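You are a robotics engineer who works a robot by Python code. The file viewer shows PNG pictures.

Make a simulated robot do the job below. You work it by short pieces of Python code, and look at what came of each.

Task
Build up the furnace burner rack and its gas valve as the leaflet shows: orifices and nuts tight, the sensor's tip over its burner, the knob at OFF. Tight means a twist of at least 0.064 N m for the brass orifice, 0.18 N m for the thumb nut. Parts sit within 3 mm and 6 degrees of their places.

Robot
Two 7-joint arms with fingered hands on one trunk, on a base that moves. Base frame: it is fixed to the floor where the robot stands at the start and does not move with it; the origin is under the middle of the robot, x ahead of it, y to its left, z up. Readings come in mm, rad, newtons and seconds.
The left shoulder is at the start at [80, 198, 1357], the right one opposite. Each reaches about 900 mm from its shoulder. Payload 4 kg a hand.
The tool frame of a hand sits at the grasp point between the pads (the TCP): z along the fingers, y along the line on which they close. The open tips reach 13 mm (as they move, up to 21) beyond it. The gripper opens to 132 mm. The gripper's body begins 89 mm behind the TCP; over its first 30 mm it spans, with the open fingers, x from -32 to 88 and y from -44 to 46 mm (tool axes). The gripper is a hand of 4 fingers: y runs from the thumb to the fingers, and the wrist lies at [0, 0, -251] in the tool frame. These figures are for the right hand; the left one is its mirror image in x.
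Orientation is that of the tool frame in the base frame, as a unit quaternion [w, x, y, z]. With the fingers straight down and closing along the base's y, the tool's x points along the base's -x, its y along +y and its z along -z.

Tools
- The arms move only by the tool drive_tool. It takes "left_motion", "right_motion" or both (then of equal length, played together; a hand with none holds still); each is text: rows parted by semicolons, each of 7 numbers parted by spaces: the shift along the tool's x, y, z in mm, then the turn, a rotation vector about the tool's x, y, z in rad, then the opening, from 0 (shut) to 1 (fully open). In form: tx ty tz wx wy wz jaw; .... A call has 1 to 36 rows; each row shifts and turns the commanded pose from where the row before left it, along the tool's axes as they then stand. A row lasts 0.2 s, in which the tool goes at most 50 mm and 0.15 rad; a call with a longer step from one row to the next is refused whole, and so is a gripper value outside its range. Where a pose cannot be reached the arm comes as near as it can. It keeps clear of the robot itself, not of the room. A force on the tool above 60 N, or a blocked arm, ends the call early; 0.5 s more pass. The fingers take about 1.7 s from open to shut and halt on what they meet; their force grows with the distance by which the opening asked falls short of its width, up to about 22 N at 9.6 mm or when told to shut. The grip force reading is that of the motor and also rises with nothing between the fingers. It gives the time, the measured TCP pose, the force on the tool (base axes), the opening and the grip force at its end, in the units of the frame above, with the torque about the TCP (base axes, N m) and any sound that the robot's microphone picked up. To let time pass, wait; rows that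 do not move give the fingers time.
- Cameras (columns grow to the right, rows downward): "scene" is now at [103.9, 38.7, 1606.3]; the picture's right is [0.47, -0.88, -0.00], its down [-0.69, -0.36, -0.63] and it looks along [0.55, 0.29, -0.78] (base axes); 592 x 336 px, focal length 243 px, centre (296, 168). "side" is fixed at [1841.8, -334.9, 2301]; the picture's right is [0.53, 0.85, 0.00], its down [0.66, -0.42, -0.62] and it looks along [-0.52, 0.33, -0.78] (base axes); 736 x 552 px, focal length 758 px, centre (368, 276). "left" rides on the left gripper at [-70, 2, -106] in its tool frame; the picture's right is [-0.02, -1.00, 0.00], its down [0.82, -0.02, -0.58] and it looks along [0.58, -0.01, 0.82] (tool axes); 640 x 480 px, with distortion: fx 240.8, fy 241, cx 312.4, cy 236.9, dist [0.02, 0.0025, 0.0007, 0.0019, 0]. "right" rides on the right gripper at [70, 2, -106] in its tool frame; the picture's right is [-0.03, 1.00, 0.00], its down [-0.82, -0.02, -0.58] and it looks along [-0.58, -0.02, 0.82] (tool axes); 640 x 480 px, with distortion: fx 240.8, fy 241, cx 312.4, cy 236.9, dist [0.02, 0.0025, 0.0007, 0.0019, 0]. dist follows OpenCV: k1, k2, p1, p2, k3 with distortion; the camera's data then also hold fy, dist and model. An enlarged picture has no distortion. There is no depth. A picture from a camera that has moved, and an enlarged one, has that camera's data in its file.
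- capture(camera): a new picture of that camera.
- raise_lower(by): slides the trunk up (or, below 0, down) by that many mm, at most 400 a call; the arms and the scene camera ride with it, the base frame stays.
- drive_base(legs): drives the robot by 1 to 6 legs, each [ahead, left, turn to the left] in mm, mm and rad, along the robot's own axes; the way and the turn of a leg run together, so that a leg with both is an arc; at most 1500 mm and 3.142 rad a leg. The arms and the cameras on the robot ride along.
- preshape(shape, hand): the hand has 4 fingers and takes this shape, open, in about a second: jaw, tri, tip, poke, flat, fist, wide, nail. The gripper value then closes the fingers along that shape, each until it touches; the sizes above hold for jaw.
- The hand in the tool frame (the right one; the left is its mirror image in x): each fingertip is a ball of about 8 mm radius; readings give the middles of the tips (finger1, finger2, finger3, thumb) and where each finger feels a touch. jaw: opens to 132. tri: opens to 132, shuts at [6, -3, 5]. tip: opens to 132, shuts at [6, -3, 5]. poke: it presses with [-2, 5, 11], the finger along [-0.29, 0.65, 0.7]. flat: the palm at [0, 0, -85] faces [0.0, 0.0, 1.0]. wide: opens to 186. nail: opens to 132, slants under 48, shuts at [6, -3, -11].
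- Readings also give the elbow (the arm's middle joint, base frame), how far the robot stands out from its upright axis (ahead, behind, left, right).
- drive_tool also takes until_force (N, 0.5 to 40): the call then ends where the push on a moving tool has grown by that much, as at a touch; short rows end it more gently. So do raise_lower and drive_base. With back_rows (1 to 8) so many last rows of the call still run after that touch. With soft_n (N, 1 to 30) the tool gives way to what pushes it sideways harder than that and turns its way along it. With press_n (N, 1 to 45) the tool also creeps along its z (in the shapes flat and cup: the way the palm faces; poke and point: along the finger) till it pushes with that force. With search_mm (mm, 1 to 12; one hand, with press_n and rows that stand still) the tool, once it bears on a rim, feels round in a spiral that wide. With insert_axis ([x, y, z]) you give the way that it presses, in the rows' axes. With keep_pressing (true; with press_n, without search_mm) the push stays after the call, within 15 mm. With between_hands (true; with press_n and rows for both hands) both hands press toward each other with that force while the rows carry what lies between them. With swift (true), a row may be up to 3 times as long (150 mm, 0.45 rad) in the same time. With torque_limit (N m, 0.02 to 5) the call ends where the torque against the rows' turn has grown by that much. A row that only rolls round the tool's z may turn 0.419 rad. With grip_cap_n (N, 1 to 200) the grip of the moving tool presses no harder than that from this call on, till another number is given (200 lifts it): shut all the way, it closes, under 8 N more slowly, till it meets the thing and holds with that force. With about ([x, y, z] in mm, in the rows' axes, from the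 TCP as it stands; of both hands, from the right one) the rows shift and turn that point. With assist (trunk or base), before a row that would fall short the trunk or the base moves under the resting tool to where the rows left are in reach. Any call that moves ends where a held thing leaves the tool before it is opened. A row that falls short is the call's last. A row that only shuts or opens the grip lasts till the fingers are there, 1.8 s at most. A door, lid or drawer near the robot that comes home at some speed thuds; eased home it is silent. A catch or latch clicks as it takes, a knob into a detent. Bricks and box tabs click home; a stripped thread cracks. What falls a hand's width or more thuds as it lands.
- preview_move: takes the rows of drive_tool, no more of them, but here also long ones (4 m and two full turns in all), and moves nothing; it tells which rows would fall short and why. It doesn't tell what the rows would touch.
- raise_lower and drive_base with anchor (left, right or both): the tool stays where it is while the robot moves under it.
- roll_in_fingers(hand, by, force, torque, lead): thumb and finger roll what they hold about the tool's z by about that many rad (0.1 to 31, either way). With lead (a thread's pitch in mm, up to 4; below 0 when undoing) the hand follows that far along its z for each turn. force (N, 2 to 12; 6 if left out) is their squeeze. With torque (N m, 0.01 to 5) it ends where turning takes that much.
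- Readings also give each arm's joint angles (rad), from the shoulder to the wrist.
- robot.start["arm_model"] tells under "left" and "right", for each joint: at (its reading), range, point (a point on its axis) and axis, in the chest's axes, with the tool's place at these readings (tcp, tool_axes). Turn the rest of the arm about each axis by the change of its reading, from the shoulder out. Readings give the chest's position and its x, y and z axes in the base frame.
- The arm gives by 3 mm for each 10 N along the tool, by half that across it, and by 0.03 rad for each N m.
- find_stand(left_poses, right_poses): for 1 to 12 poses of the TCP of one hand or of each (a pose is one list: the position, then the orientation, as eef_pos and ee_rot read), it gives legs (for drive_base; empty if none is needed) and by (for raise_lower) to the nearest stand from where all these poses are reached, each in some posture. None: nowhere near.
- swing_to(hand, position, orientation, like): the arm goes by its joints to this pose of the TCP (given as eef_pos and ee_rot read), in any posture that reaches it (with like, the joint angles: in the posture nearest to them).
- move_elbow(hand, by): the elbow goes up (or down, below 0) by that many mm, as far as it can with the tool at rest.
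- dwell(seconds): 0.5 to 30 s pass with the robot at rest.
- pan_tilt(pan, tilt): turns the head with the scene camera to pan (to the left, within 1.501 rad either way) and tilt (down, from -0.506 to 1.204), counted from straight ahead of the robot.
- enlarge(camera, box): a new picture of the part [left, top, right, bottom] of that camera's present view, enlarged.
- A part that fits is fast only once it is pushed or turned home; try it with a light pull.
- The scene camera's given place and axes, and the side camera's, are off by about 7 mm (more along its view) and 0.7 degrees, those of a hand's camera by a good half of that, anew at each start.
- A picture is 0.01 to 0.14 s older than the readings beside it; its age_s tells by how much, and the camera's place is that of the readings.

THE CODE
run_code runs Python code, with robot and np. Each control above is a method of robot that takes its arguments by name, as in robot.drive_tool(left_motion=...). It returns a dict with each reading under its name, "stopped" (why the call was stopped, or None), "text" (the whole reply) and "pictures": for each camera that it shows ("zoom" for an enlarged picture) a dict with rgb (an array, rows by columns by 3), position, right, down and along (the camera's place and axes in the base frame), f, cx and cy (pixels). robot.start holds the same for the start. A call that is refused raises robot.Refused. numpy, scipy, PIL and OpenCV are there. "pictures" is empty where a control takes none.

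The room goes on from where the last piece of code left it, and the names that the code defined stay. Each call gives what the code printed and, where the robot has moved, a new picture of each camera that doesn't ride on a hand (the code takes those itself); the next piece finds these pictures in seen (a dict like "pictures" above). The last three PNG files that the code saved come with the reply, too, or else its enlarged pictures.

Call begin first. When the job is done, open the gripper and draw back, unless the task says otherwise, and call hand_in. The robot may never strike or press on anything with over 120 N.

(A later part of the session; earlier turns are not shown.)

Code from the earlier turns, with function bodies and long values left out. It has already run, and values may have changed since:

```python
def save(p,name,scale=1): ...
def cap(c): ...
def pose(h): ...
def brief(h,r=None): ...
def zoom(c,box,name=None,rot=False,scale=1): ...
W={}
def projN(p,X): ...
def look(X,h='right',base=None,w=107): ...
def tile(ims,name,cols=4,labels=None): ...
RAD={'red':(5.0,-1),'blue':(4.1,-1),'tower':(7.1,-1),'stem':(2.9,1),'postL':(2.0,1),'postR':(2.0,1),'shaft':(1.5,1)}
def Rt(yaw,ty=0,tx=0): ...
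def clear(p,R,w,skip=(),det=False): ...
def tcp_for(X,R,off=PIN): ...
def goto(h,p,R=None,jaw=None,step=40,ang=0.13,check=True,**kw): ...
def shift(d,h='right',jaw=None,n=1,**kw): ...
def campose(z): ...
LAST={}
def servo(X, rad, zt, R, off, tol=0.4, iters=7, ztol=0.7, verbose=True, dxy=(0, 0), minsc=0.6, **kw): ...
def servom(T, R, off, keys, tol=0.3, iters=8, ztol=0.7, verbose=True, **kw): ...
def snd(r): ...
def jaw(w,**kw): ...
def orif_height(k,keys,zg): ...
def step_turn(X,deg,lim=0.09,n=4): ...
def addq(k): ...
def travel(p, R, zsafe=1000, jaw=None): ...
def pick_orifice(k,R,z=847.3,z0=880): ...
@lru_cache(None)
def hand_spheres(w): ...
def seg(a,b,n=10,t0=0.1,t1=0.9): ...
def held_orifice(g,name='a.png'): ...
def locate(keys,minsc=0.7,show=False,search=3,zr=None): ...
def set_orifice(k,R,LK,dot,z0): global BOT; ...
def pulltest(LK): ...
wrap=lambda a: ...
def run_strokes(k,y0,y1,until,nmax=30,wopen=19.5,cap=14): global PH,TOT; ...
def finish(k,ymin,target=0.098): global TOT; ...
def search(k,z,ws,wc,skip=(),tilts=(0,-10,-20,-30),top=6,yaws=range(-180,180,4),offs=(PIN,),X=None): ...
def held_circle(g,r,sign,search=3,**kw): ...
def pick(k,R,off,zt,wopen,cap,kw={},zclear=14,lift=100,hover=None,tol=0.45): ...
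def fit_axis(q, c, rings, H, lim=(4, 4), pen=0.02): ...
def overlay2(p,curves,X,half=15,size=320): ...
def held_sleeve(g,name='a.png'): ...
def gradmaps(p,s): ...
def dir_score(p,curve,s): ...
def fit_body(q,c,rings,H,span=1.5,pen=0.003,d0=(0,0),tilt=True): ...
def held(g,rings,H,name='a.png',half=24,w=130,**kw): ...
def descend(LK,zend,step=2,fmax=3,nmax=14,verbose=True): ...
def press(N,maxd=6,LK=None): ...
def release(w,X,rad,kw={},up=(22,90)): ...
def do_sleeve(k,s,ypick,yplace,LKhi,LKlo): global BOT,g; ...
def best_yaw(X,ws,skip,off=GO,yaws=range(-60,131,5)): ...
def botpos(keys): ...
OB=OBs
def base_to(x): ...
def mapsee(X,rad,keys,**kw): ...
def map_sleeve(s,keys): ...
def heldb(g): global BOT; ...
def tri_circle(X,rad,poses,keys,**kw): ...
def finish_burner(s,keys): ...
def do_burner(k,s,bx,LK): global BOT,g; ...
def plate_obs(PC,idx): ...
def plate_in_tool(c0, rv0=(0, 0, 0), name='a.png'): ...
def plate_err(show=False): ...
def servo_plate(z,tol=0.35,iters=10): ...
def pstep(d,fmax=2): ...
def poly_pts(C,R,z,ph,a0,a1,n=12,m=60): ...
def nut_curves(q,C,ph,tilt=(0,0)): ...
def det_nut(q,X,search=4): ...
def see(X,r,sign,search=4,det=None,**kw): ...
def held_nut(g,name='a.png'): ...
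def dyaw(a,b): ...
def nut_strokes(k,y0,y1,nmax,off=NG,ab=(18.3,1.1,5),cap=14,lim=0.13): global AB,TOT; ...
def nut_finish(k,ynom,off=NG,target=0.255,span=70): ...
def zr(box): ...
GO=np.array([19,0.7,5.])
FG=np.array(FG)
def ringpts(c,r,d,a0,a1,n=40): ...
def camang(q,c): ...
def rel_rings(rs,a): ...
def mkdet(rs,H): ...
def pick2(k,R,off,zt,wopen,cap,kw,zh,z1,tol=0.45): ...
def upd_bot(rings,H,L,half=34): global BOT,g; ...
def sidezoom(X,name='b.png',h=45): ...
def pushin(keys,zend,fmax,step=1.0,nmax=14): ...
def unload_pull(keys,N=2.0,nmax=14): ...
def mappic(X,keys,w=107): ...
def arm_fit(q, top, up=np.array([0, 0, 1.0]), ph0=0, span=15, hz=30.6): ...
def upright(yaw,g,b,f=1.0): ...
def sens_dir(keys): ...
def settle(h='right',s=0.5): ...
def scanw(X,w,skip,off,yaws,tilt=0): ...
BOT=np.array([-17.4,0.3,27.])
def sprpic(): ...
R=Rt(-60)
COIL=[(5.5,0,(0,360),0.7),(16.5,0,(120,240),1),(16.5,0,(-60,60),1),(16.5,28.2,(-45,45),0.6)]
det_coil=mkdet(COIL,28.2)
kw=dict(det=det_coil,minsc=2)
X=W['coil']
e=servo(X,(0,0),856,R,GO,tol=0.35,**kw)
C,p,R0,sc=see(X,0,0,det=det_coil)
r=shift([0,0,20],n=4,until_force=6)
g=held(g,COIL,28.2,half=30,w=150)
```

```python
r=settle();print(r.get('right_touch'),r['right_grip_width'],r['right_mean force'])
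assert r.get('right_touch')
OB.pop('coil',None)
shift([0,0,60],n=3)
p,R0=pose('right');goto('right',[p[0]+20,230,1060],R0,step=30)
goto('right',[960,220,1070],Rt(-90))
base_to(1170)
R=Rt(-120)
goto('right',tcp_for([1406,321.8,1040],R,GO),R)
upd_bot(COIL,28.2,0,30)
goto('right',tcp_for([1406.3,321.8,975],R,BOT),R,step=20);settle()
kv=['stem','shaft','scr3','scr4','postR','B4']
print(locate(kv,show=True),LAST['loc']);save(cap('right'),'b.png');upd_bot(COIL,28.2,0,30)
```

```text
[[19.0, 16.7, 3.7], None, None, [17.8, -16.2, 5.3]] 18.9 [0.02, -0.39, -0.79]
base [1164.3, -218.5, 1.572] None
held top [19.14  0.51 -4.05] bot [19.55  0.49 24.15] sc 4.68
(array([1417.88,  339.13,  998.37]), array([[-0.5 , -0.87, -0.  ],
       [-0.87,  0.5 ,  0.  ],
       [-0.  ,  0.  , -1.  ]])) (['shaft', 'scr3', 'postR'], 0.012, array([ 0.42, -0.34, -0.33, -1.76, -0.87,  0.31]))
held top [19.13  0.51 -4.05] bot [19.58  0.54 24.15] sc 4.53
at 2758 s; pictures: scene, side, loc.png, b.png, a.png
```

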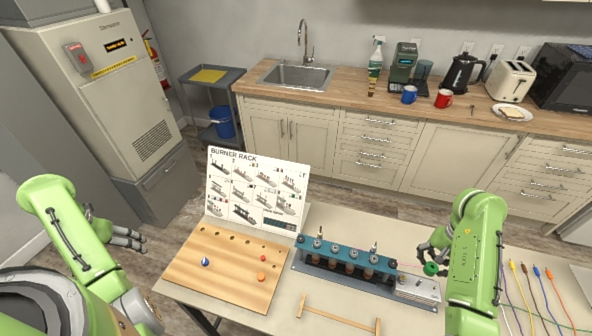

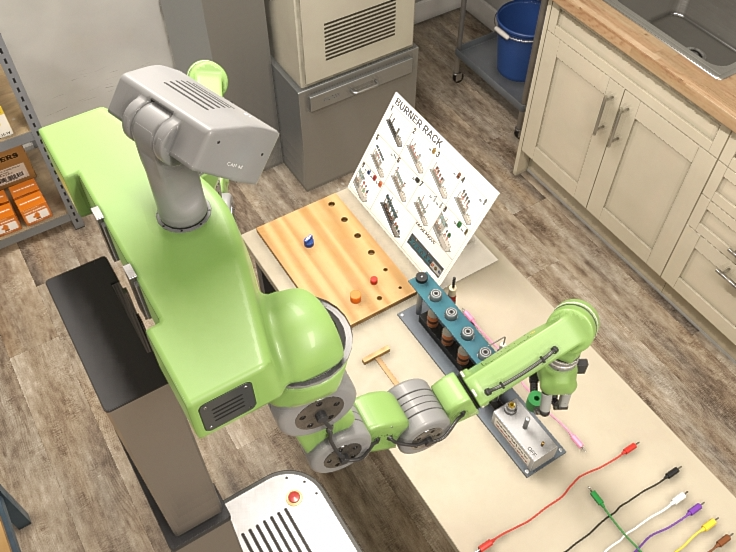

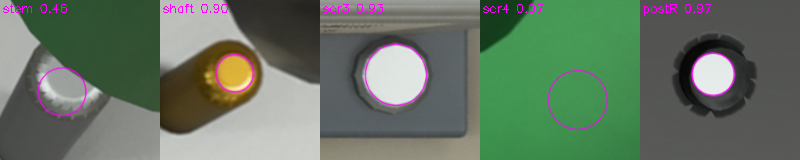

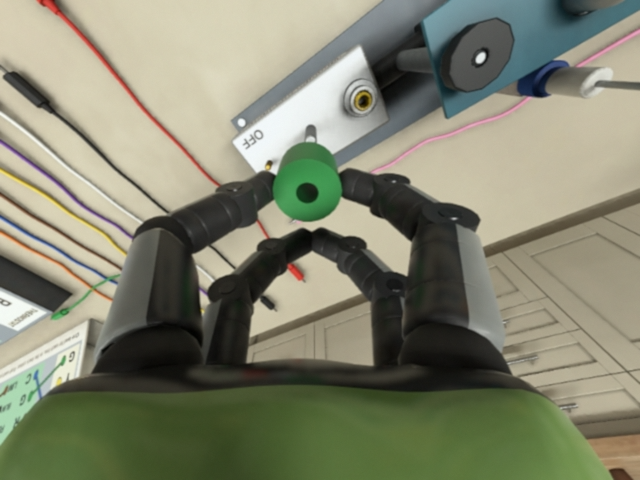

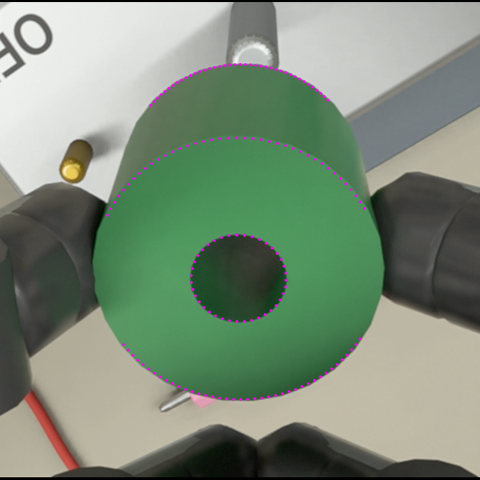

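```python
kv=['shaft','scr3','postR','tower']
T=W['stem'][:2]
servom([*T,965],R,BOT,kv,tol=0.6,ztol=2)
r=shift([0,0,-40],n=7,until_force=2.5);assert not r['stopped']
servom([*T,923],R,BOT,kv,tol=0.4,ztol=1)
upd_bot(COIL,28.2,0,30)
servom([*T,917.5],R,BOT,kv,tol=0.25,show=True,iters=10)
z,F=descend(kv,905,step=1.5,fmax=2.5)
upd_bot(COIL,28.2,0,30);print(botpos(kv)-W['stem']);sidezoom([1400,321,905],'c.png',61);
```

```text
servom 1 err [0.27 0.33 0.22] tilt [ 0.08  0.15 -0.08] (['scr3', 'postR', 'tower'], 0.044, array([ 0.77, -0.2 , -0.31, -1.96, -2.08,  0.58]))
  servom 2 err [ 0.32 -0.08 -0.08] tilt [ 0.11  0.1  -0.04] (['scr3', 'postR', 'tower'], 0.046, array([ 0.69, -0.85, -0.1 , -1.97, -1.27,  0.42]))
held top [19.14  0.54 -4.05] bot [19.58  0.54 24.15] sc 4.49
  servom 2 err [0.05 0.12 0.5 ] tilt [ 0.09  0.11 -0.05] (['scr3', 'postR', 'tower'], 0.03, array([ 0.86,  0.03, -0.24, -1.22, -1.5 ,  0.06]))
915.2 [0.1, 0.2, -0.7] | 914.4 [-0.2, 0.0, -0.3] | 912.7 [-0.5, 0.0, -0.9] | 911.0 [-0.3, -0.5, -1.0] | 909.0 [-0.2, 0.1, -0.6] | 908.4 [-0.3, -0.3, -1.0] | 906.0 [-0.3, -0.4, -0.9] | 905.7 [-0.5, -0.5, -0.7] | 903.2 [-0.5, -0.4, -1.0]
held top [18.82  0.56 -4.05] bot [20.86  0.61 24.15] sc 4.53
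[ -0.68  -0.88 -10.94]
at 2773 s; pictures: scene, side, loc.png, a.png, c.png
```

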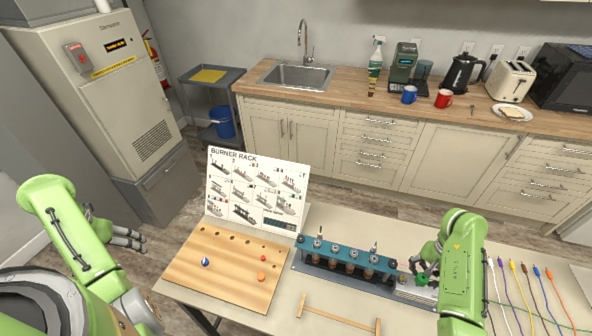

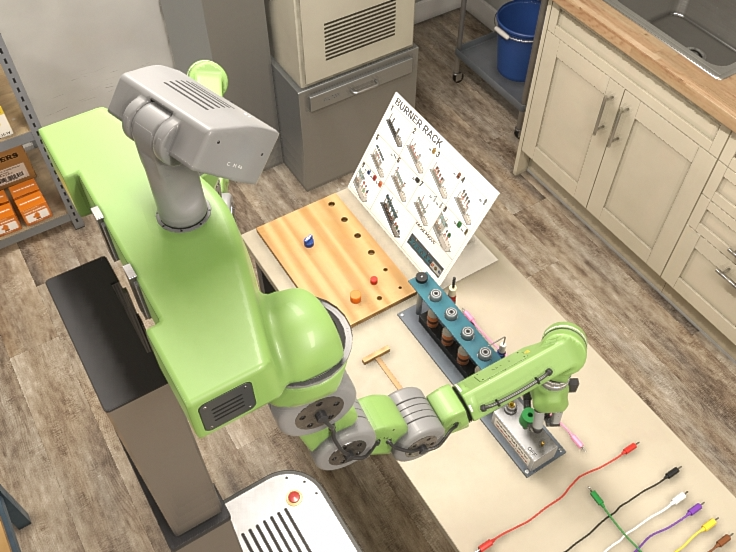

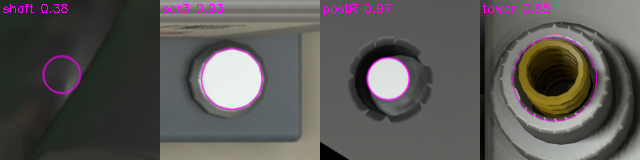

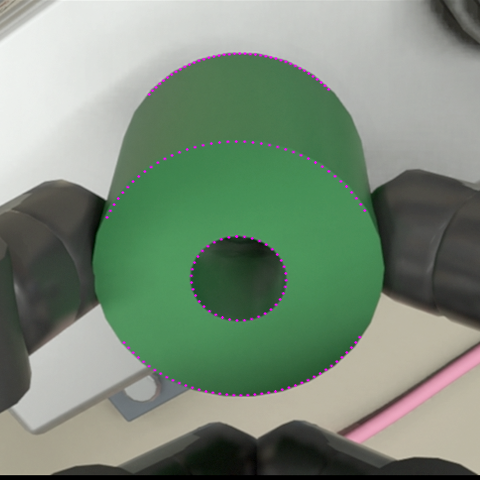

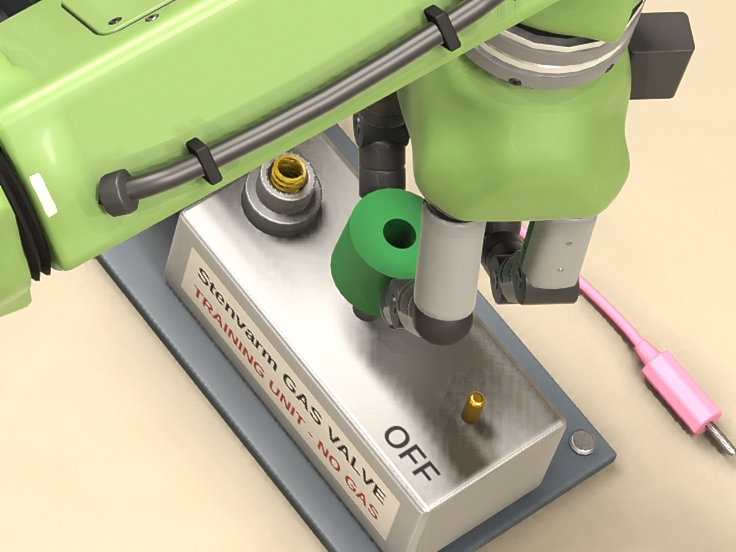

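```python
shift([-0.6,-1.0,0]);print(settle()['right_mean force']);upd_bot(COIL,28.2,0,30)
z,F=descend(kv,892,step=3,fmax=2.5)
upd_bot(COIL,28.2,0,30);print(botpos(kv)-W['stem'])
if F[2]<1.5:
    z,F=descend(kv,872,step=2,fmax=3.0)
    upd_bot(COIL,28.2,0,30);print(botpos(kv)-W['stem'])
sidezoom([1400,321,905],'c.png',61);print(settle().get('right_touch'))
```

```text
[-0.18, 0.07, -0.65]
held top [19.07  0.55 -4.05] bot [19.85  0.56 24.15] sc 4.37
901.4 [-0.2, 0.0, -0.8] | 897.2 [-0.5, 0.2, -0.7] | 895.0 [-0.5, -0.2, -0.7] | 891.8 [0.3, -0.1, -0.9]
held top [19.13  0.57 -4.05] bot [19.85  0.57 24.15] sc 4.34
[ -0.88  -0.4  -22.72]
889.0 [-0.6, -0.2, -0.8] | 887.4 [-0.7, -0.2, -0.7] | 886.0 [-1.0, -0.9, -0.6] | 884.5 [-1.2, -0.7, -0.8] | 881.5 [0.0, -0.2, -0.6] | 879.6 [-0.5, 0.3, -0.5] | 877.5 [-0.2, 0.3, -0.9] | 876.2 [-0.5, -0.6, -0.5] | 875.9 [-0.0, -0.8, 1.7] STOP
held top [19.41  0.7  -4.05] bot [19.38  0.49 24.15] sc 3.29
[ -0.31   0.07 -38.98]
[[19.3, 16.9, 3.8], None, None, [18.1, -15.9, 3.8]]
at 2793 s; pictures: scene, side, a.png, c.png
```

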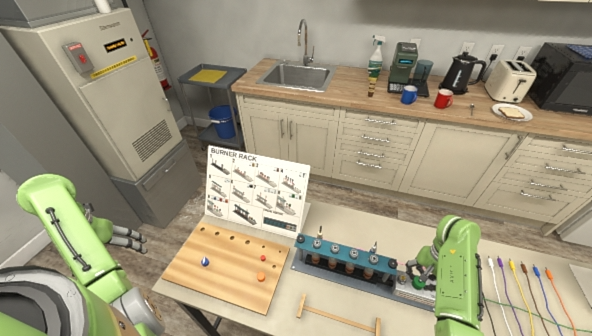

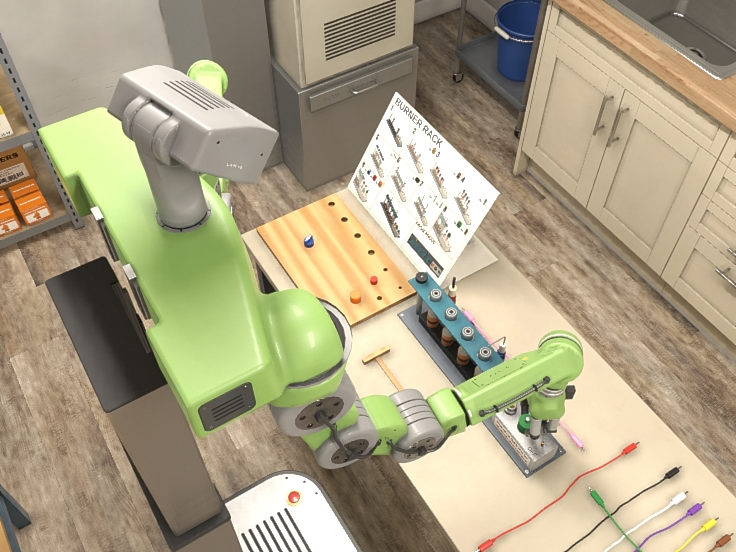

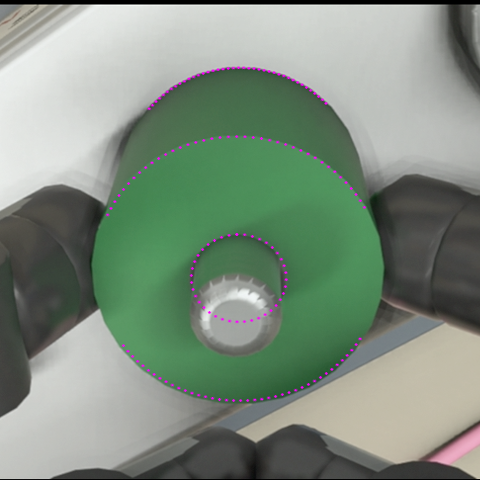

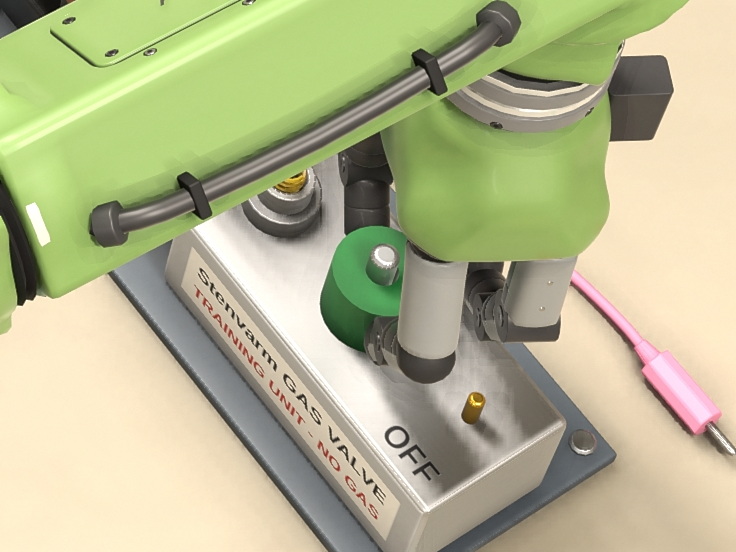

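```python
jaw(41);r=settle();print(r.get('right_touch'),r['right_mean force'])
r=shift([0,0,30],n=6,until_force=2.5);print(r['stopped']);assert not r['stopped']
c=np.r_[W['stem'][:2],903.2];q=mappic(c-[0,0,8],kv,130);t,b,cv,sc=fit_body(q,c,rel_rings(COIL[1:],camang(q,c)),28.2);print(t-c,b-c,sc);tile([overlay2(q,cv,c-[0,0,8],30,480)],'a.png')
shift([0,0,120],n=5)
OB['coil']=(*W['stem'][:2],16.5,903.3)
def scanw(X,w,skip,off,yaws,tilt=0,tx=0):
    out=[]
    for y in yaws:
        R=Rt(y,tilt,tx);p=tcp_for(X,R,off);c,k=min(clear(p,R,ww,skip,True) for ww in w);out.append('%d:%.0f%s'%(y,c,k[:4]))
    print('t%d x%.0f'%(tilt,off[0]),' '.join(out))
for tl in(0,10,20,25,30,-15):
    scanw(np.array([1357.7,321.7,901]),(0,27,35),('tower','towerb','spring'),FG,range(-50,51,10),tl)
print(Rt(0,20)[:,0],Rt(0,20)[:,2])
```

```text
None [-0.21, -0.28, -0.07]
None
[0.32 1.31 0.  ] [ -0.55   0.03 -28.2 ] 3.7685351902558204
t0 x-17 -50:-12coil -40:-19coil -30:-18coil -20:-13coil -10:-13coil 0:-10coil 10:-13coil 20:-14coil 30:-18coil 40:-18coil 50:-11coil
t10 x-17 -50:-13pl64 -40:-11pl64 -30:-6stem -20:-4coil -10:-4coil 0:-4coil 10:-4coil 20:-4coil 30:-6stem 40:-11pl65 50:-15pl65
t20 x-17 -50:-15nutR -40:-13pl64 -30:-11pl64 -20:-6pl64 -10:0pl64 0:2coil 10:1pl65 20:-5pl65 30:-11pl65 40:-13pl65 50:-15nutR
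t25 x-17 -50:-23nutR -40:-17nutR -30:-13pl64 -20:-8pl64 -10:-2pl64 0:3pl64 10:-1pl65 20:-7pl65 30:-14pl65 40:-16nutR 50:-24nutR
t30 x-17 -50:-23nutR -40:-20nutR -30:-15pl62 -20:-9pl62 -10:-4pl64 0:1pl64 10:-3pl65 20:-10pl65 30:-15pl63 40:-19nutR 50:-22nutR
t-15 x-17 -50:-17coil -40:-24coil -30:-19coil -20:-16coil -10:-13coil 0:-9coil 10:-12coil 20:-16coil 30:-18coil 40:-24coil 50:-18coil
[0.94 0.   0.34] [ 0.34  0.   -0.94]
at 2798 s; pictures: scene, side, a.png
```

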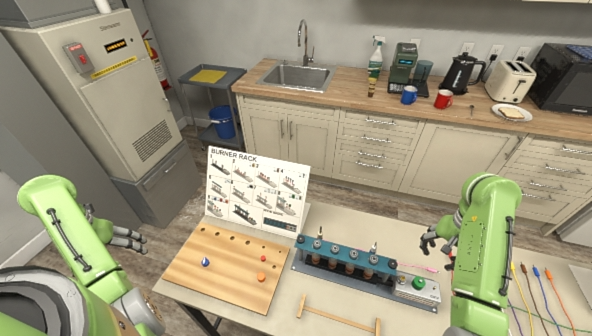

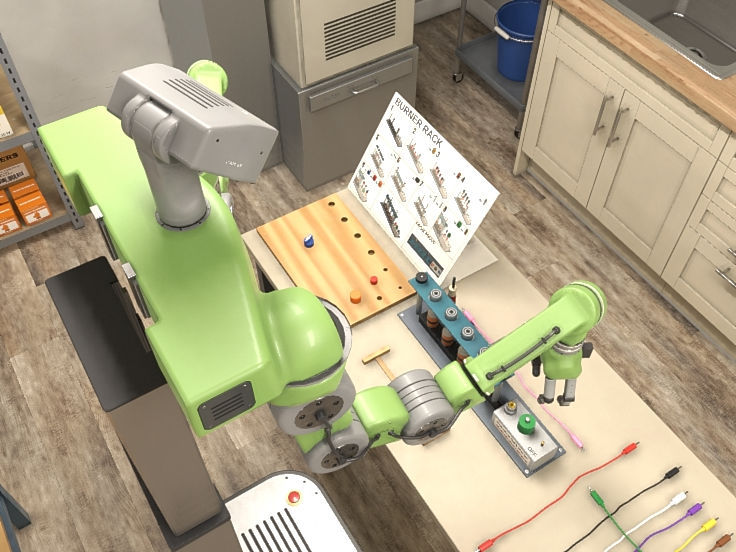

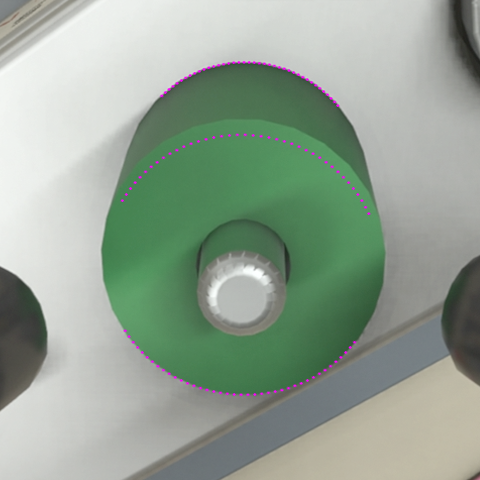

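```python
for k in list(OB):
    if k.startswith('pl') and OB[k][0]>1321: OB[k]=(1321.5,OB[k][1],6,951.5)
for tl in(18,22,25,28):scanw(np.array([1357.7,321.7,901]),(0,27,35),('tower','towerb','spring'),FG,range(-10,11,5),tl)
goto('right',[1370,230,1080],Rt(-50))
base_to(880)
R=Rt(0,24);X=W['ocap']
print(clear(tcp_for([*X[:2],852],R,FG),R,37,('ocap',),True))
goto('right',tcp_for([*X[:2],1040],R,FG),R,jaw=37/132)
goto('right',tcp_for([*X[:2],915],R,FG),R,step=25);settle()
OC=[(13.5,1.0,(115,245),1),(13.5,20.6,(-55,55),1),(12.3,0,(-60,60),0.3)]
q=look(X-[0,0,5]);t,b,cv,sc=fit_body(q,X,rel_rings(OC,camang(q,X)),21,tilt=False);print(t,sc);tile([overlay2(q,cv,t-[0,0,8],24,600)],'a.png');save(cap('right'),'b.png')
```

```text
t18 x-17 -10:1stem -5:1coil 0:1coil 5:1coil 10:1stem
t22 x-17 -10:1pl64 -5:3stem 0:3coil 5:2stem 10:1pl65
t25 x-17 -10:-2pl64 -5:1pl64 0:4pl64 5:2pl65 10:-1pl65
t28 x-17 -10:-3pl64 -5:-1pl64 0:2pl64 5:-0pl65 10:-3pl65
base [887.4, -223.2, 1.571] None
(19.36808341801472, 'rcap')
[913.92 211.8  856.81] 3.612402708821953
at 2807 s; pictures: scene, side, a.png, b.png
```

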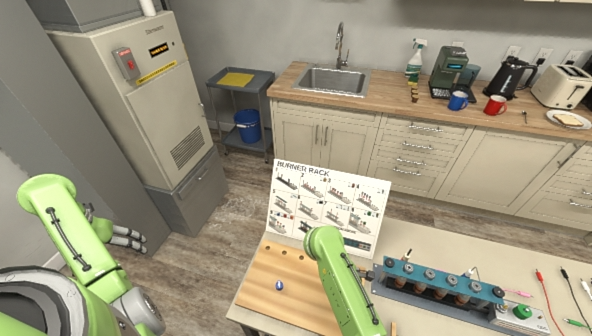

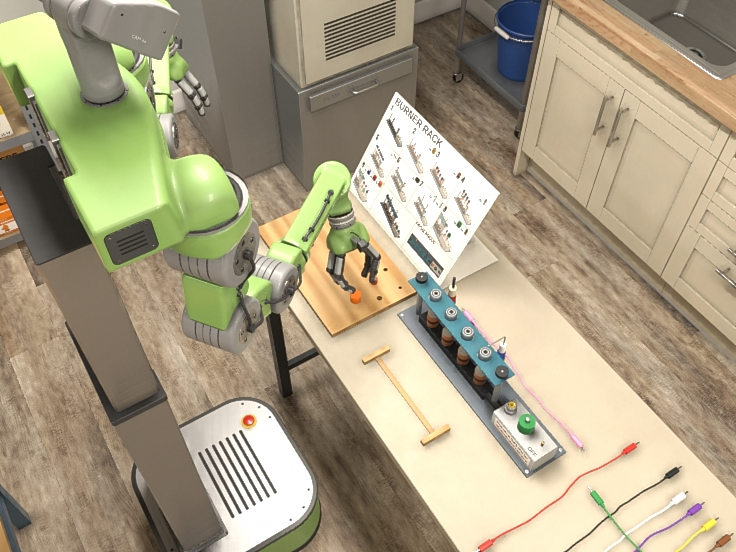

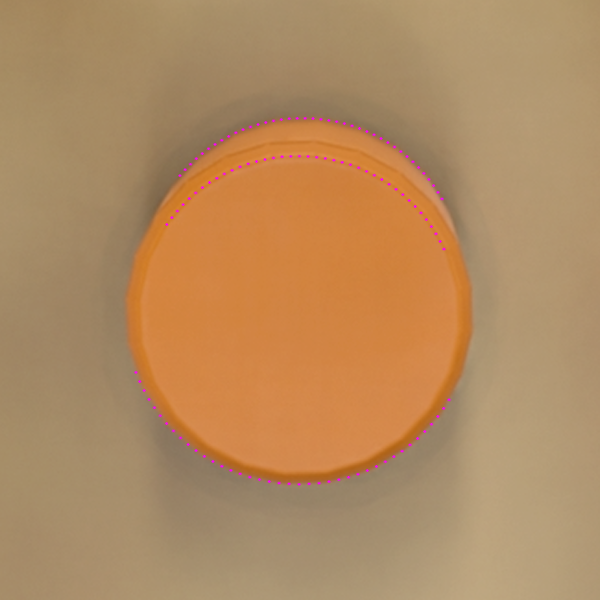

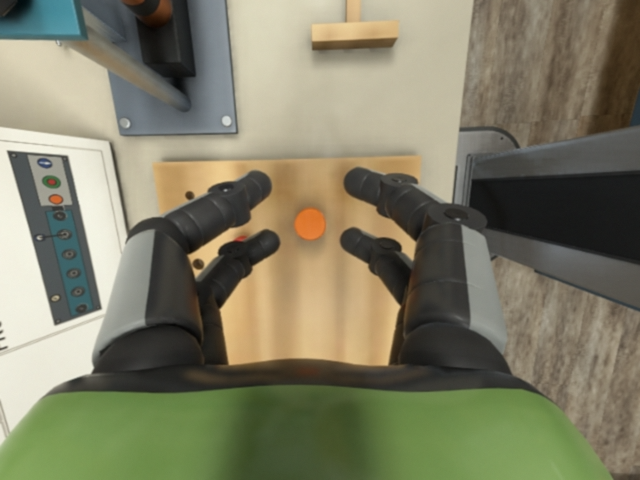

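```python
OC=[(13.5,1.0,(115,245),1),(13.5,20.6,(-55,55),1),(12.4,0,(-180,180),0.5)]
det_oc=mkdet(OC,21);RAD['ocap']=(0,0);kw=dict(det=det_oc,minsc=1.8)
FG2=np.array([-17.6,0.4,5])
g=pick2('ocap',R,FG2,851.8,37,14,kw,915,872,tol=0.35)
def heldw(gt,rings,H,L=0,half=24,w=120,name='a.png',tilt=True):
    global g,BOT
    p,R0=pose('right');z=look(p+R0@gt-[0,0,H*0.4],w=w);p,R0=campose(z);c=p+R0@gt
    t,b,cv,sc=fit_body(z,c,rel_rings(rings,camang(z,c)),H,tilt=tilt)
    LAST['hw']=overlay2(z,cv,t-[0,0,H*0.4],half,480)
    if name:tile([LAST['hw']],name)
    g=R0.T@(t-p);BOT=R0.T@(b+(b-t)/H*L-p);print('heldw top',g,'bot',BOT,'lean',(b-t)[:2],'sc %.2f'%sc);return g
settle();heldw(g,OC,21,name='c.png');r=settle();print(r.get('right_touch'))
r=shift([0,0,20],n=4,until_force=6);print(r['stopped'],settle()['right_mean force'])
heldw(g,OC,21);
```

```text
clear (19.544443165442182, 'rcap')
  servo 2 err [-0.12  0.3   0.27] tilt [ 0.03  0.25 -0.41] C [913.99 209.62 856.81] sc 3.53
gripped [-15.59   0.27   0.23] sc 3.40 [None, [-19.2, 12.6, 4.9], [-17.7, -13.0, 5.3], None] [0.46, 0.18, -0.24] 6.6
heldw top [-15.76   0.16   0.16] bot [-23.91   0.39  19.51] lean [ 0.33 -0.19] sc 3.71
[None, [-18.5, 12.9, 4.5], [-17.5, -12.9, 5.7], None]
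None [-0.07, -0.15, 0.07]
heldw top [-15.88   0.16   0.1 ] bot [-23.83   0.38  19.55] lean [ 0.57 -0.19] sc 3.66
at 2825 s; pictures: scene, side, c.png, a.png
```

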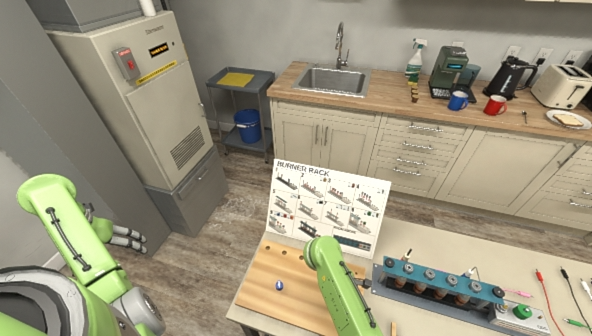

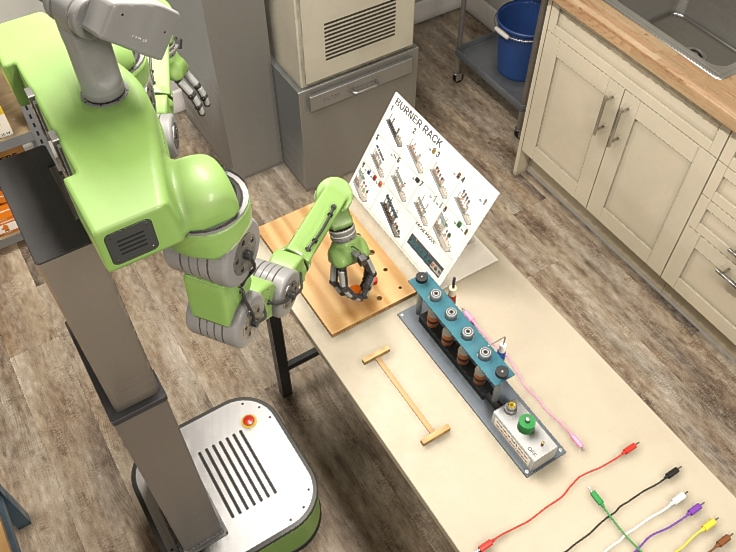

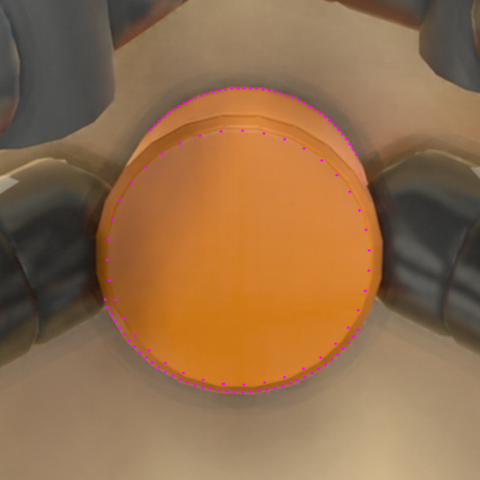

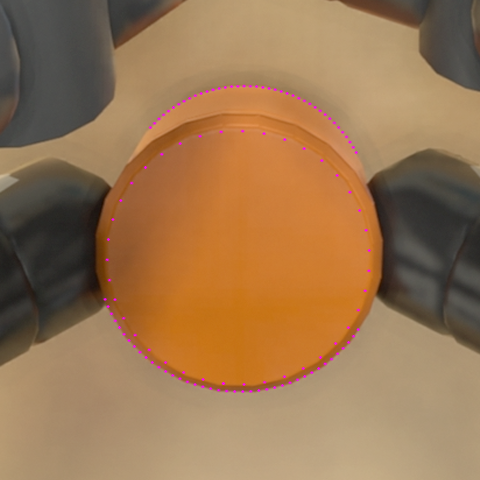

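```python
OB.pop('ocap',None)
shift([0,0,80],n=3)
p,R0=pose('right');goto('right',[p[0]+60,215,1075],R0,step=30)
base_to(1130)
R=Rt(0,24)
goto('right',tcp_for([1365,250,1050],R,BOT),R)
goto('right',tcp_for([1359,321.7,1040],R,BOT),R)
goto('right',tcp_for([1359,321.7,985],R,BOT),R,step=15,until_force=3);settle()
kv=['stem','shaft','scr3','scr4','postR','B4']
print(locate(kv,show=True),LAST['loc']);save(cap('right'),'b.png');heldw(g,OC,21);
```

```text
base [1127.4, -216.5, 1.572] None
(array([1374.23,  320.06, 1012.42]), array([[ 0.91, -0.  ,  0.41],
       [-0.  , -1.  ,  0.  ],
       [ 0.41, -0.  , -0.91]])) (['shaft', 'scr4', 'postR'], 0.012, array([-0.64,  0.09, -0.13, -0.55, -0.19, -1.62]))
heldw top [-16.07   0.05   0.02] bot [-23.94   0.32  19.5 ] lean [ 0.79 -0.19] sc 4.71
at 2847 s; pictures: scene, side, loc.png, b.png, a.png
```

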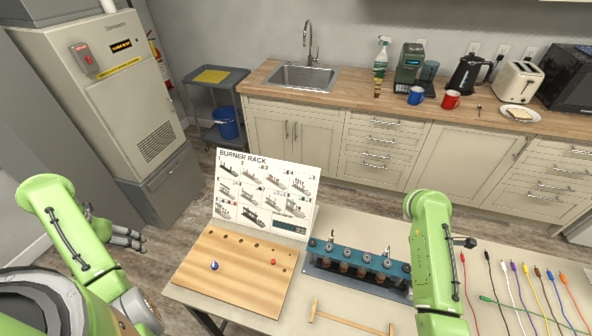

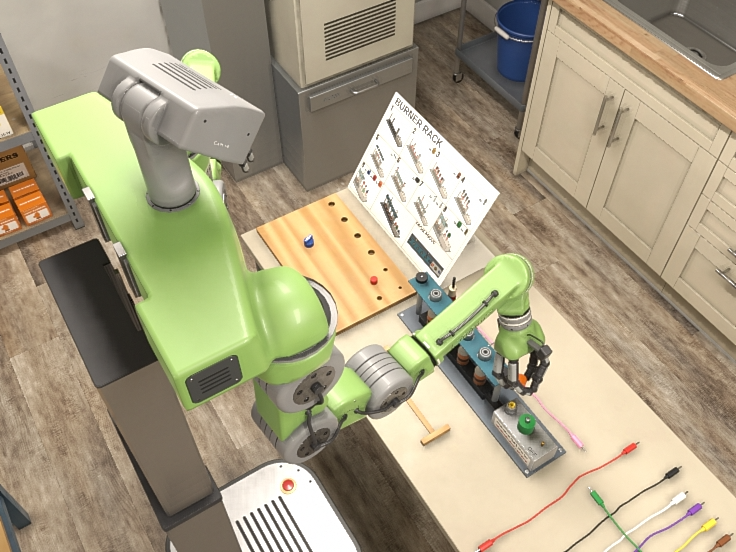

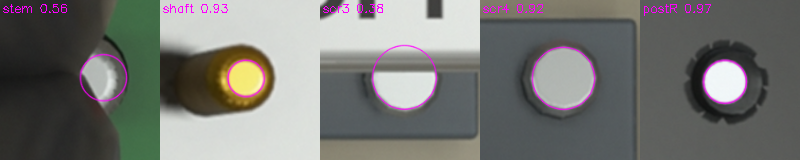

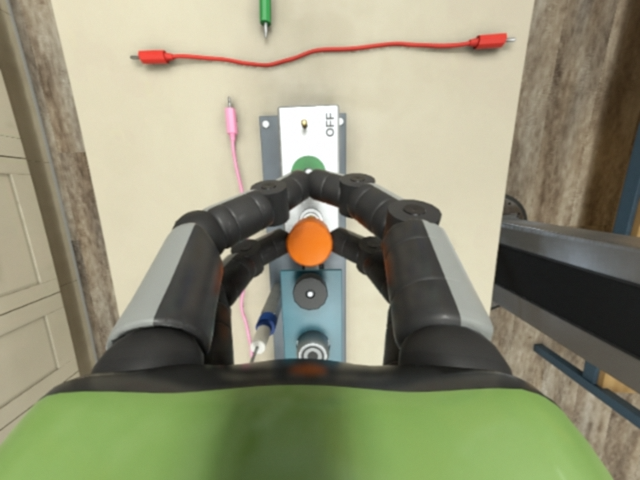

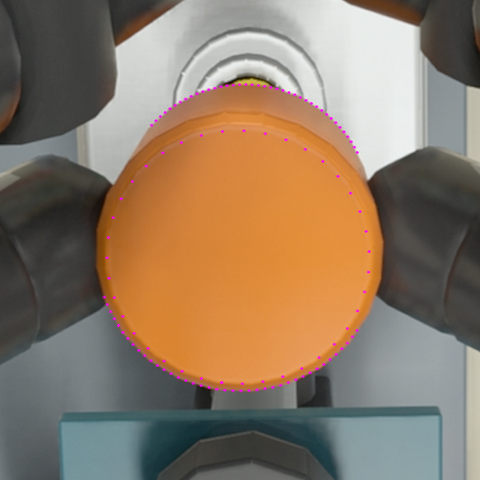

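```python
R=Rt(0,23);kv=['shaft','scr3','scr4','postR']
T=W['tower'][:2]
servom([*T,975],R,BOT,kv,tol=0.6,ztol=2)
r=shift([0,0,-40],n=8,until_force=2.5);assert not r['stopped']
servom([*T,935],R,BOT,kv,tol=0.5,ztol=2)
r=shift([0,0,-28],n=7,until_force=2.5);assert not r['stopped']
heldw(g,OC,21)
servom([*T,905],R,BOT,kv,tol=0.3,show=True);save(cap('right'),'b.png');sidezoom([1350,321,935],'c.png',61);
```

```text
servom 1 err [0.35 0.19 0.23] tilt [ 0.22 -0.32  0.06] (['shaft', 'scr4', 'postR'], 0.057, array([-0.62, -0.49, -1.7 , -1.68, -0.32,  0.46]))
  servom 2 err [ 0.23  0.03 -0.23] tilt [ 0.15 -0.21  0.01] (['shaft', 'scr4', 'postR'], 0.011, array([-0.04, -0.87,  0.51, -1.8 ,  0.79, -1.08]))
heldw top [-16.14   0.07  -0.01] bot [-23.95   0.29  19.49] lean [ 0.54 -0.25] sc 4.80
  servom 2 err [ 0.12 -0.1  -0.13] tilt [ 0.17 -0.22  0.03] (['shaft', 'scr4'], 0.018, array([ 0.17,  0.73, -0.99, -0.66,  0.55, -0.46]))
at 2878 s; pictures: scene, side, loc.png, b.png, c.png
```

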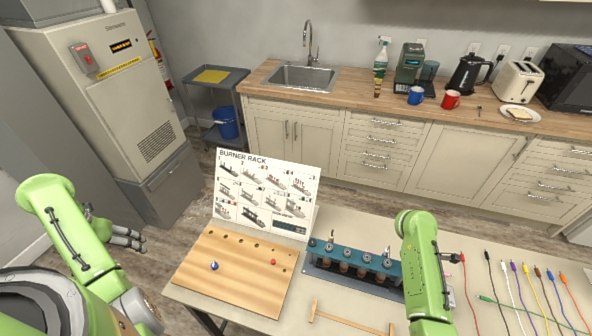

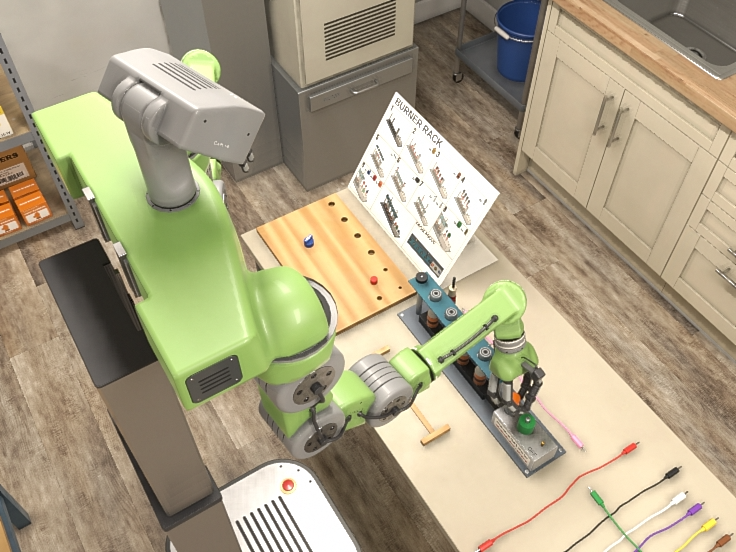

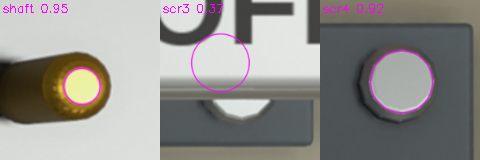

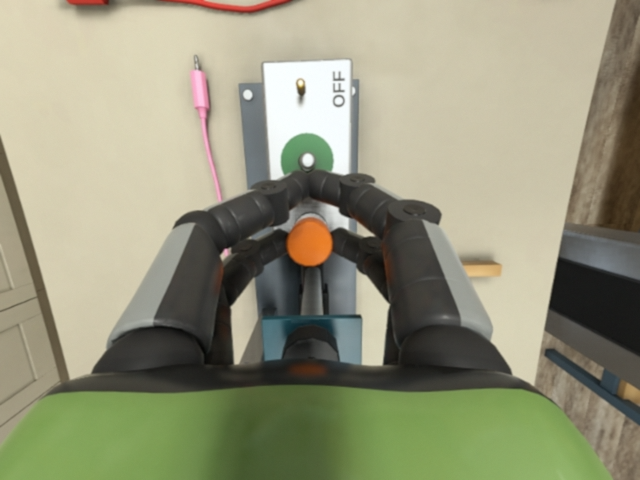

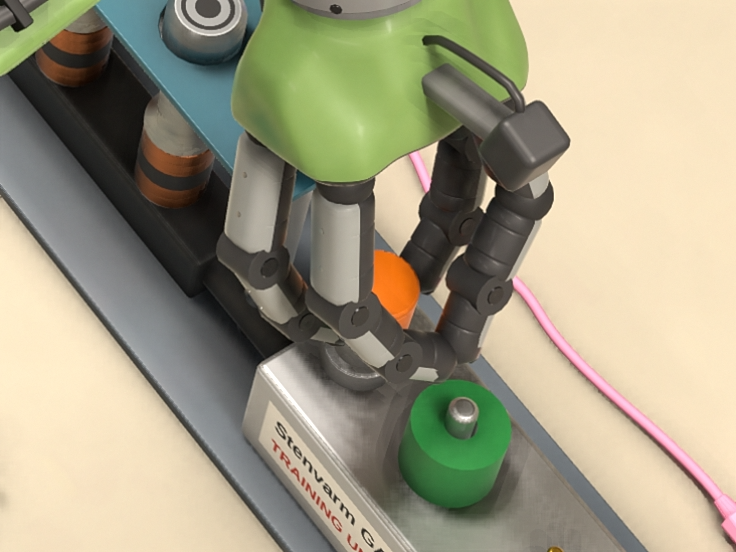

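```python
kv=['shaft','scr4','stem']
def towerchk():
    c=np.r_[W['tower'][:2],885.];z=look(c+[3,0,5],w=107);p,R0=campose(z)
    rs=rel_rings([(13,0.3,(-45,45),1),(13,10,(-40,40),0.6)],camang(z,c))
    t,b,cv,sc=fit_body(z,c,rs,10,tilt=False);B=p+R0@BOT
    print('cap bottom rel tower',B-t,'sc %.2f'%sc);return overlay2(z,cv,t+[3,0,5],22,480)
im=towerchk();print(botpos(kv)-W['tower'],LAST['loc'])
servom([*T,898],R,BOT,kv,tol=0.25,show=True);im=towerchk();heldw(g,OC,21)
z,F=descend(kv,889,step=1.5,fmax=3)
heldw(g,OC,21,name=None);tile([im,LAST['hw']],'a.png',2);print(botpos(kv)-W['tower']);sidezoom([1350,321,925],'c.png',61);
```

```text
cap bottom rel tower [-0.48  0.   21.11] sc 4.92
[0.12 0.13 9.72] (['shaft', 'scr4', 'stem'], 0.027, array([ 0.45,  0.65, -1.48, -0.01,  1.36, -0.3 ]))
  servom 1 err [-0.04 -0.1   0.29] tilt [ 0.11 -0.15 -0.01] (['shaft', 'scr4', 'stem'], 0.027, array([ 0.53, -0.38, -1.08, -0.12, -0.22, -1.06]))
cap bottom rel tower [-0.65 -0.11 13.89] sc 4.60
heldw top [-16.15   0.08  -0.02] bot [-23.94   0.29  19.49] lean [ 0.51 -0.25] sc 4.69
896.7 [0.2, 0.1, 0.1] | 894.5 [-0.4, 0.2, -0.1] | 893.1 [0.0, -0.2, -0.6] | 892.9 [0.2, 0.4, -0.2] | 889.6 [-0.1, -0.2, -0.3] | 889.4 [0.0, -0.0, 0.0] | 887.4 [0.1, 0.1, -0.4]
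heldw top [-16.17   0.06  -0.03] bot [-23.85   0.36  19.53] lean [ 0.68 -0.33] sc 4.91
[ 0.88  0.25 -7.45]
at 2908 s; pictures: scene, side, loc.png, a.png, c.png
```

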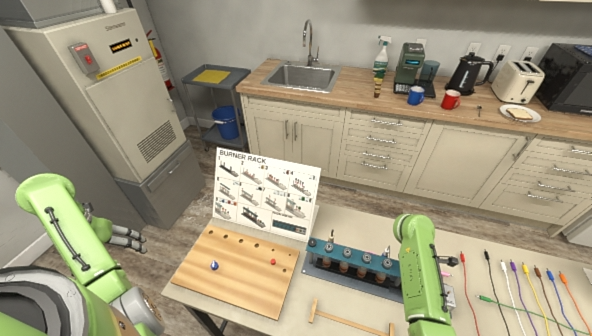

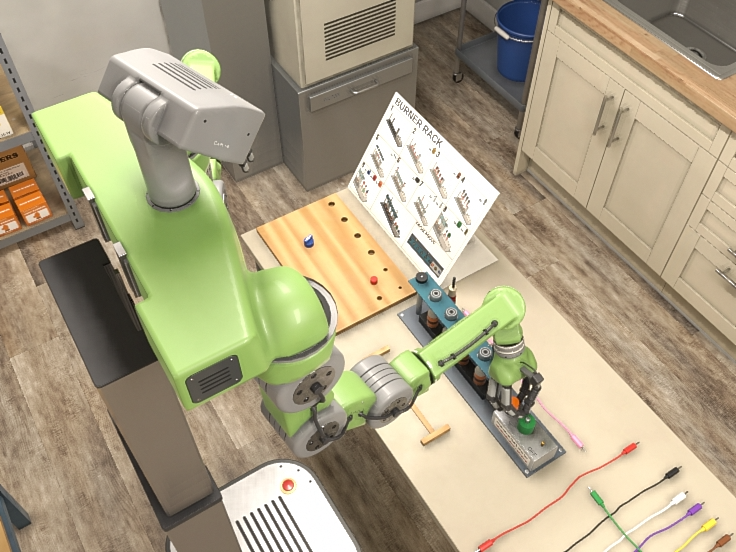

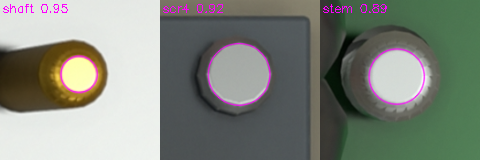

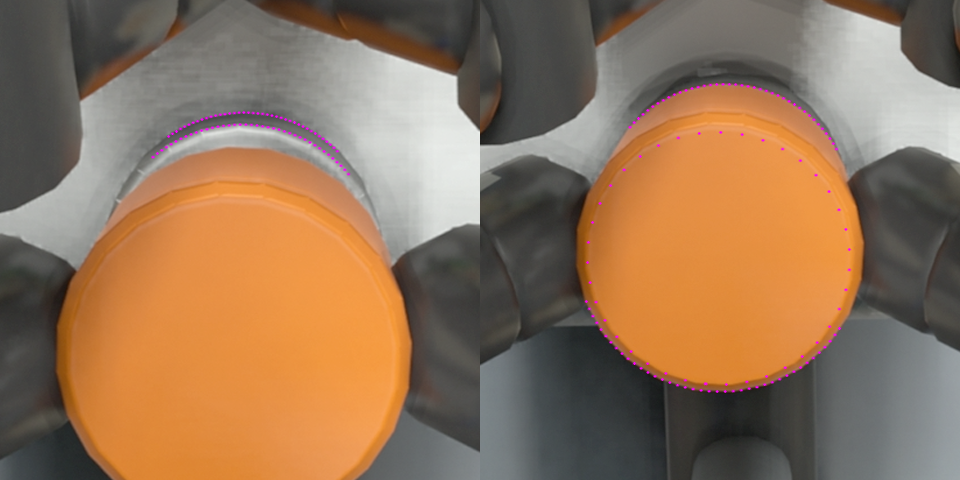

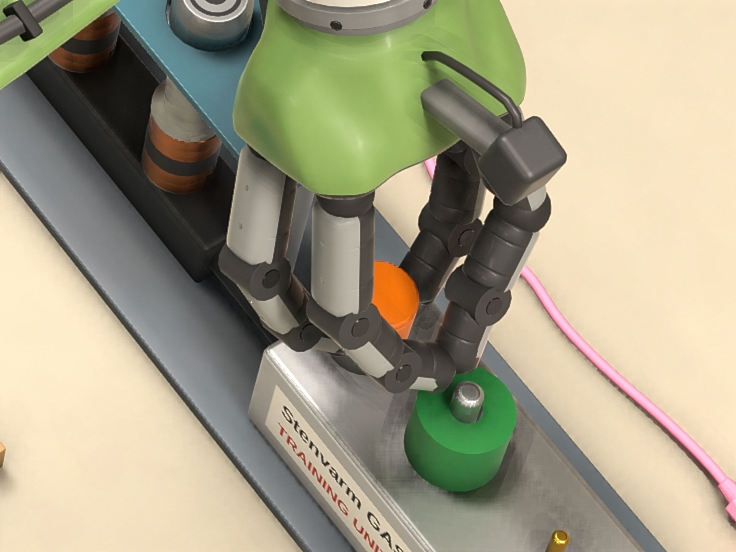

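```python
shift([-0.4,0,0]);settle()
b,F=pushin(kv,881,5,step=1.0,nmax=8)
print(settle().get('right_touch'))
heldw(g,OC,21);print(botpos(kv)-W['tower']);sidezoom([1350,321,925],'c.png',61);
z=cap('scene');u,v=projN(z,np.array([1357,321,900.]))[0];zoom('scene',[u-45,v-30,u+45,v+30],'b.png');
```

```text
886.4 [0.1, 0.2, 0.2]  | 885.2 [0.2, -0.3, -0.2]  | 884.6 [-0.1, 0.3, 0.0]  | 883.4 [-0.1, 0.4, 1.6]  | 883.1 [0.8, -0.3, 3.0]  | 883.3 [0.2, -1.6, 5.4]  | 
[None, [-19.6, 13.1, 3.8], [-18.1, -12.6, 4.7], None]
heldw top [-16.8    0.47  -0.29] bot [-23.46   0.65  19.7 ] lean [ 1.72 -0.18] sc 4.47
[ -0.15   0.09 -11.61]
at 2930 s; pictures: scene, side, a.png, c.png, b.png
```

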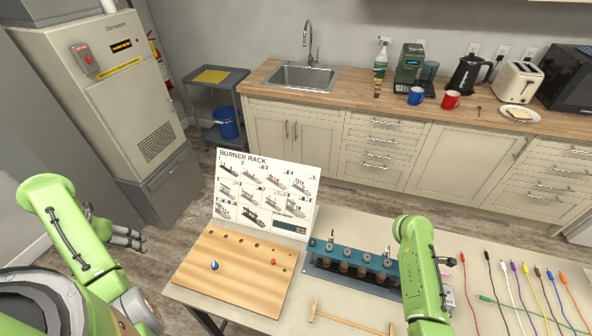

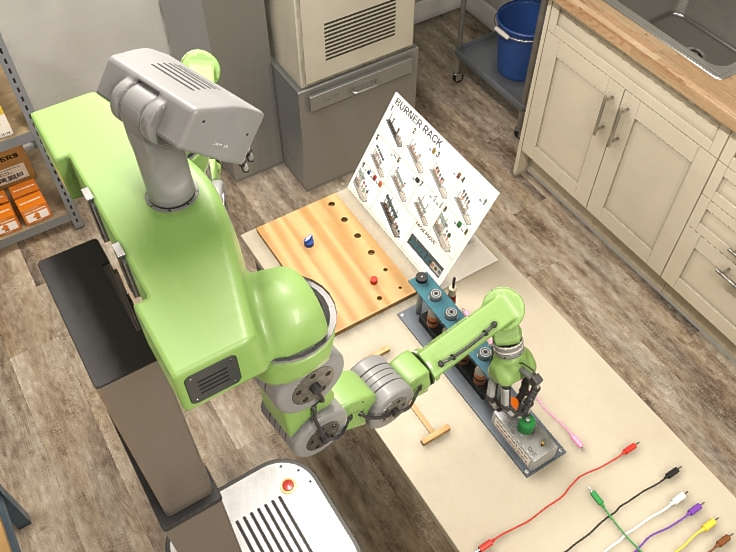

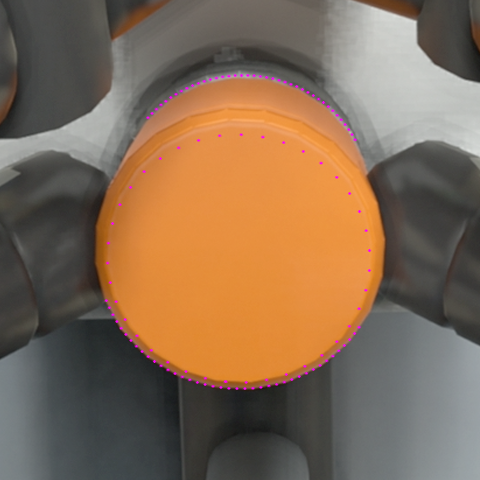

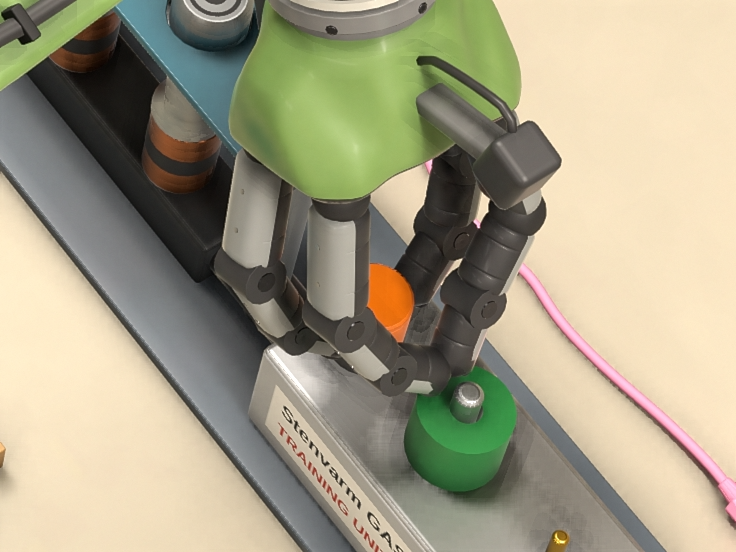

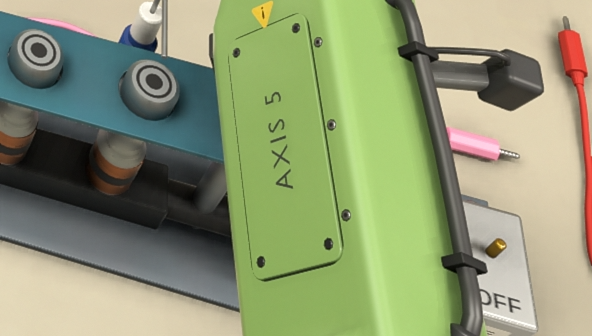

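```python
b,F=unload_pull(kv,1.5,6)
heldw(g,OC,21);print(botpos(kv)-W['tower'])
```

```text
883.7 [-0.6, -0.2, 2.0]  | 883.7 [-0.4, 0.1, 2.2]  | 884.0 [-0.1, -0.2, 0.3]  | 885.5 [0.1, -0.1, -0.0]  | 886.3 [0.4, 0.3, -0.3]  | 887.9 [-0.3, -0.3, -0.2]  | 
heldw top [-16.38   0.37  -0.11] bot [-23.9    0.46  19.51] lean [ 0.82 -0.13] sc 4.69
[-0.35  0.64 -7.06]
at 2954 s; pictures: scene, side, a.png
```

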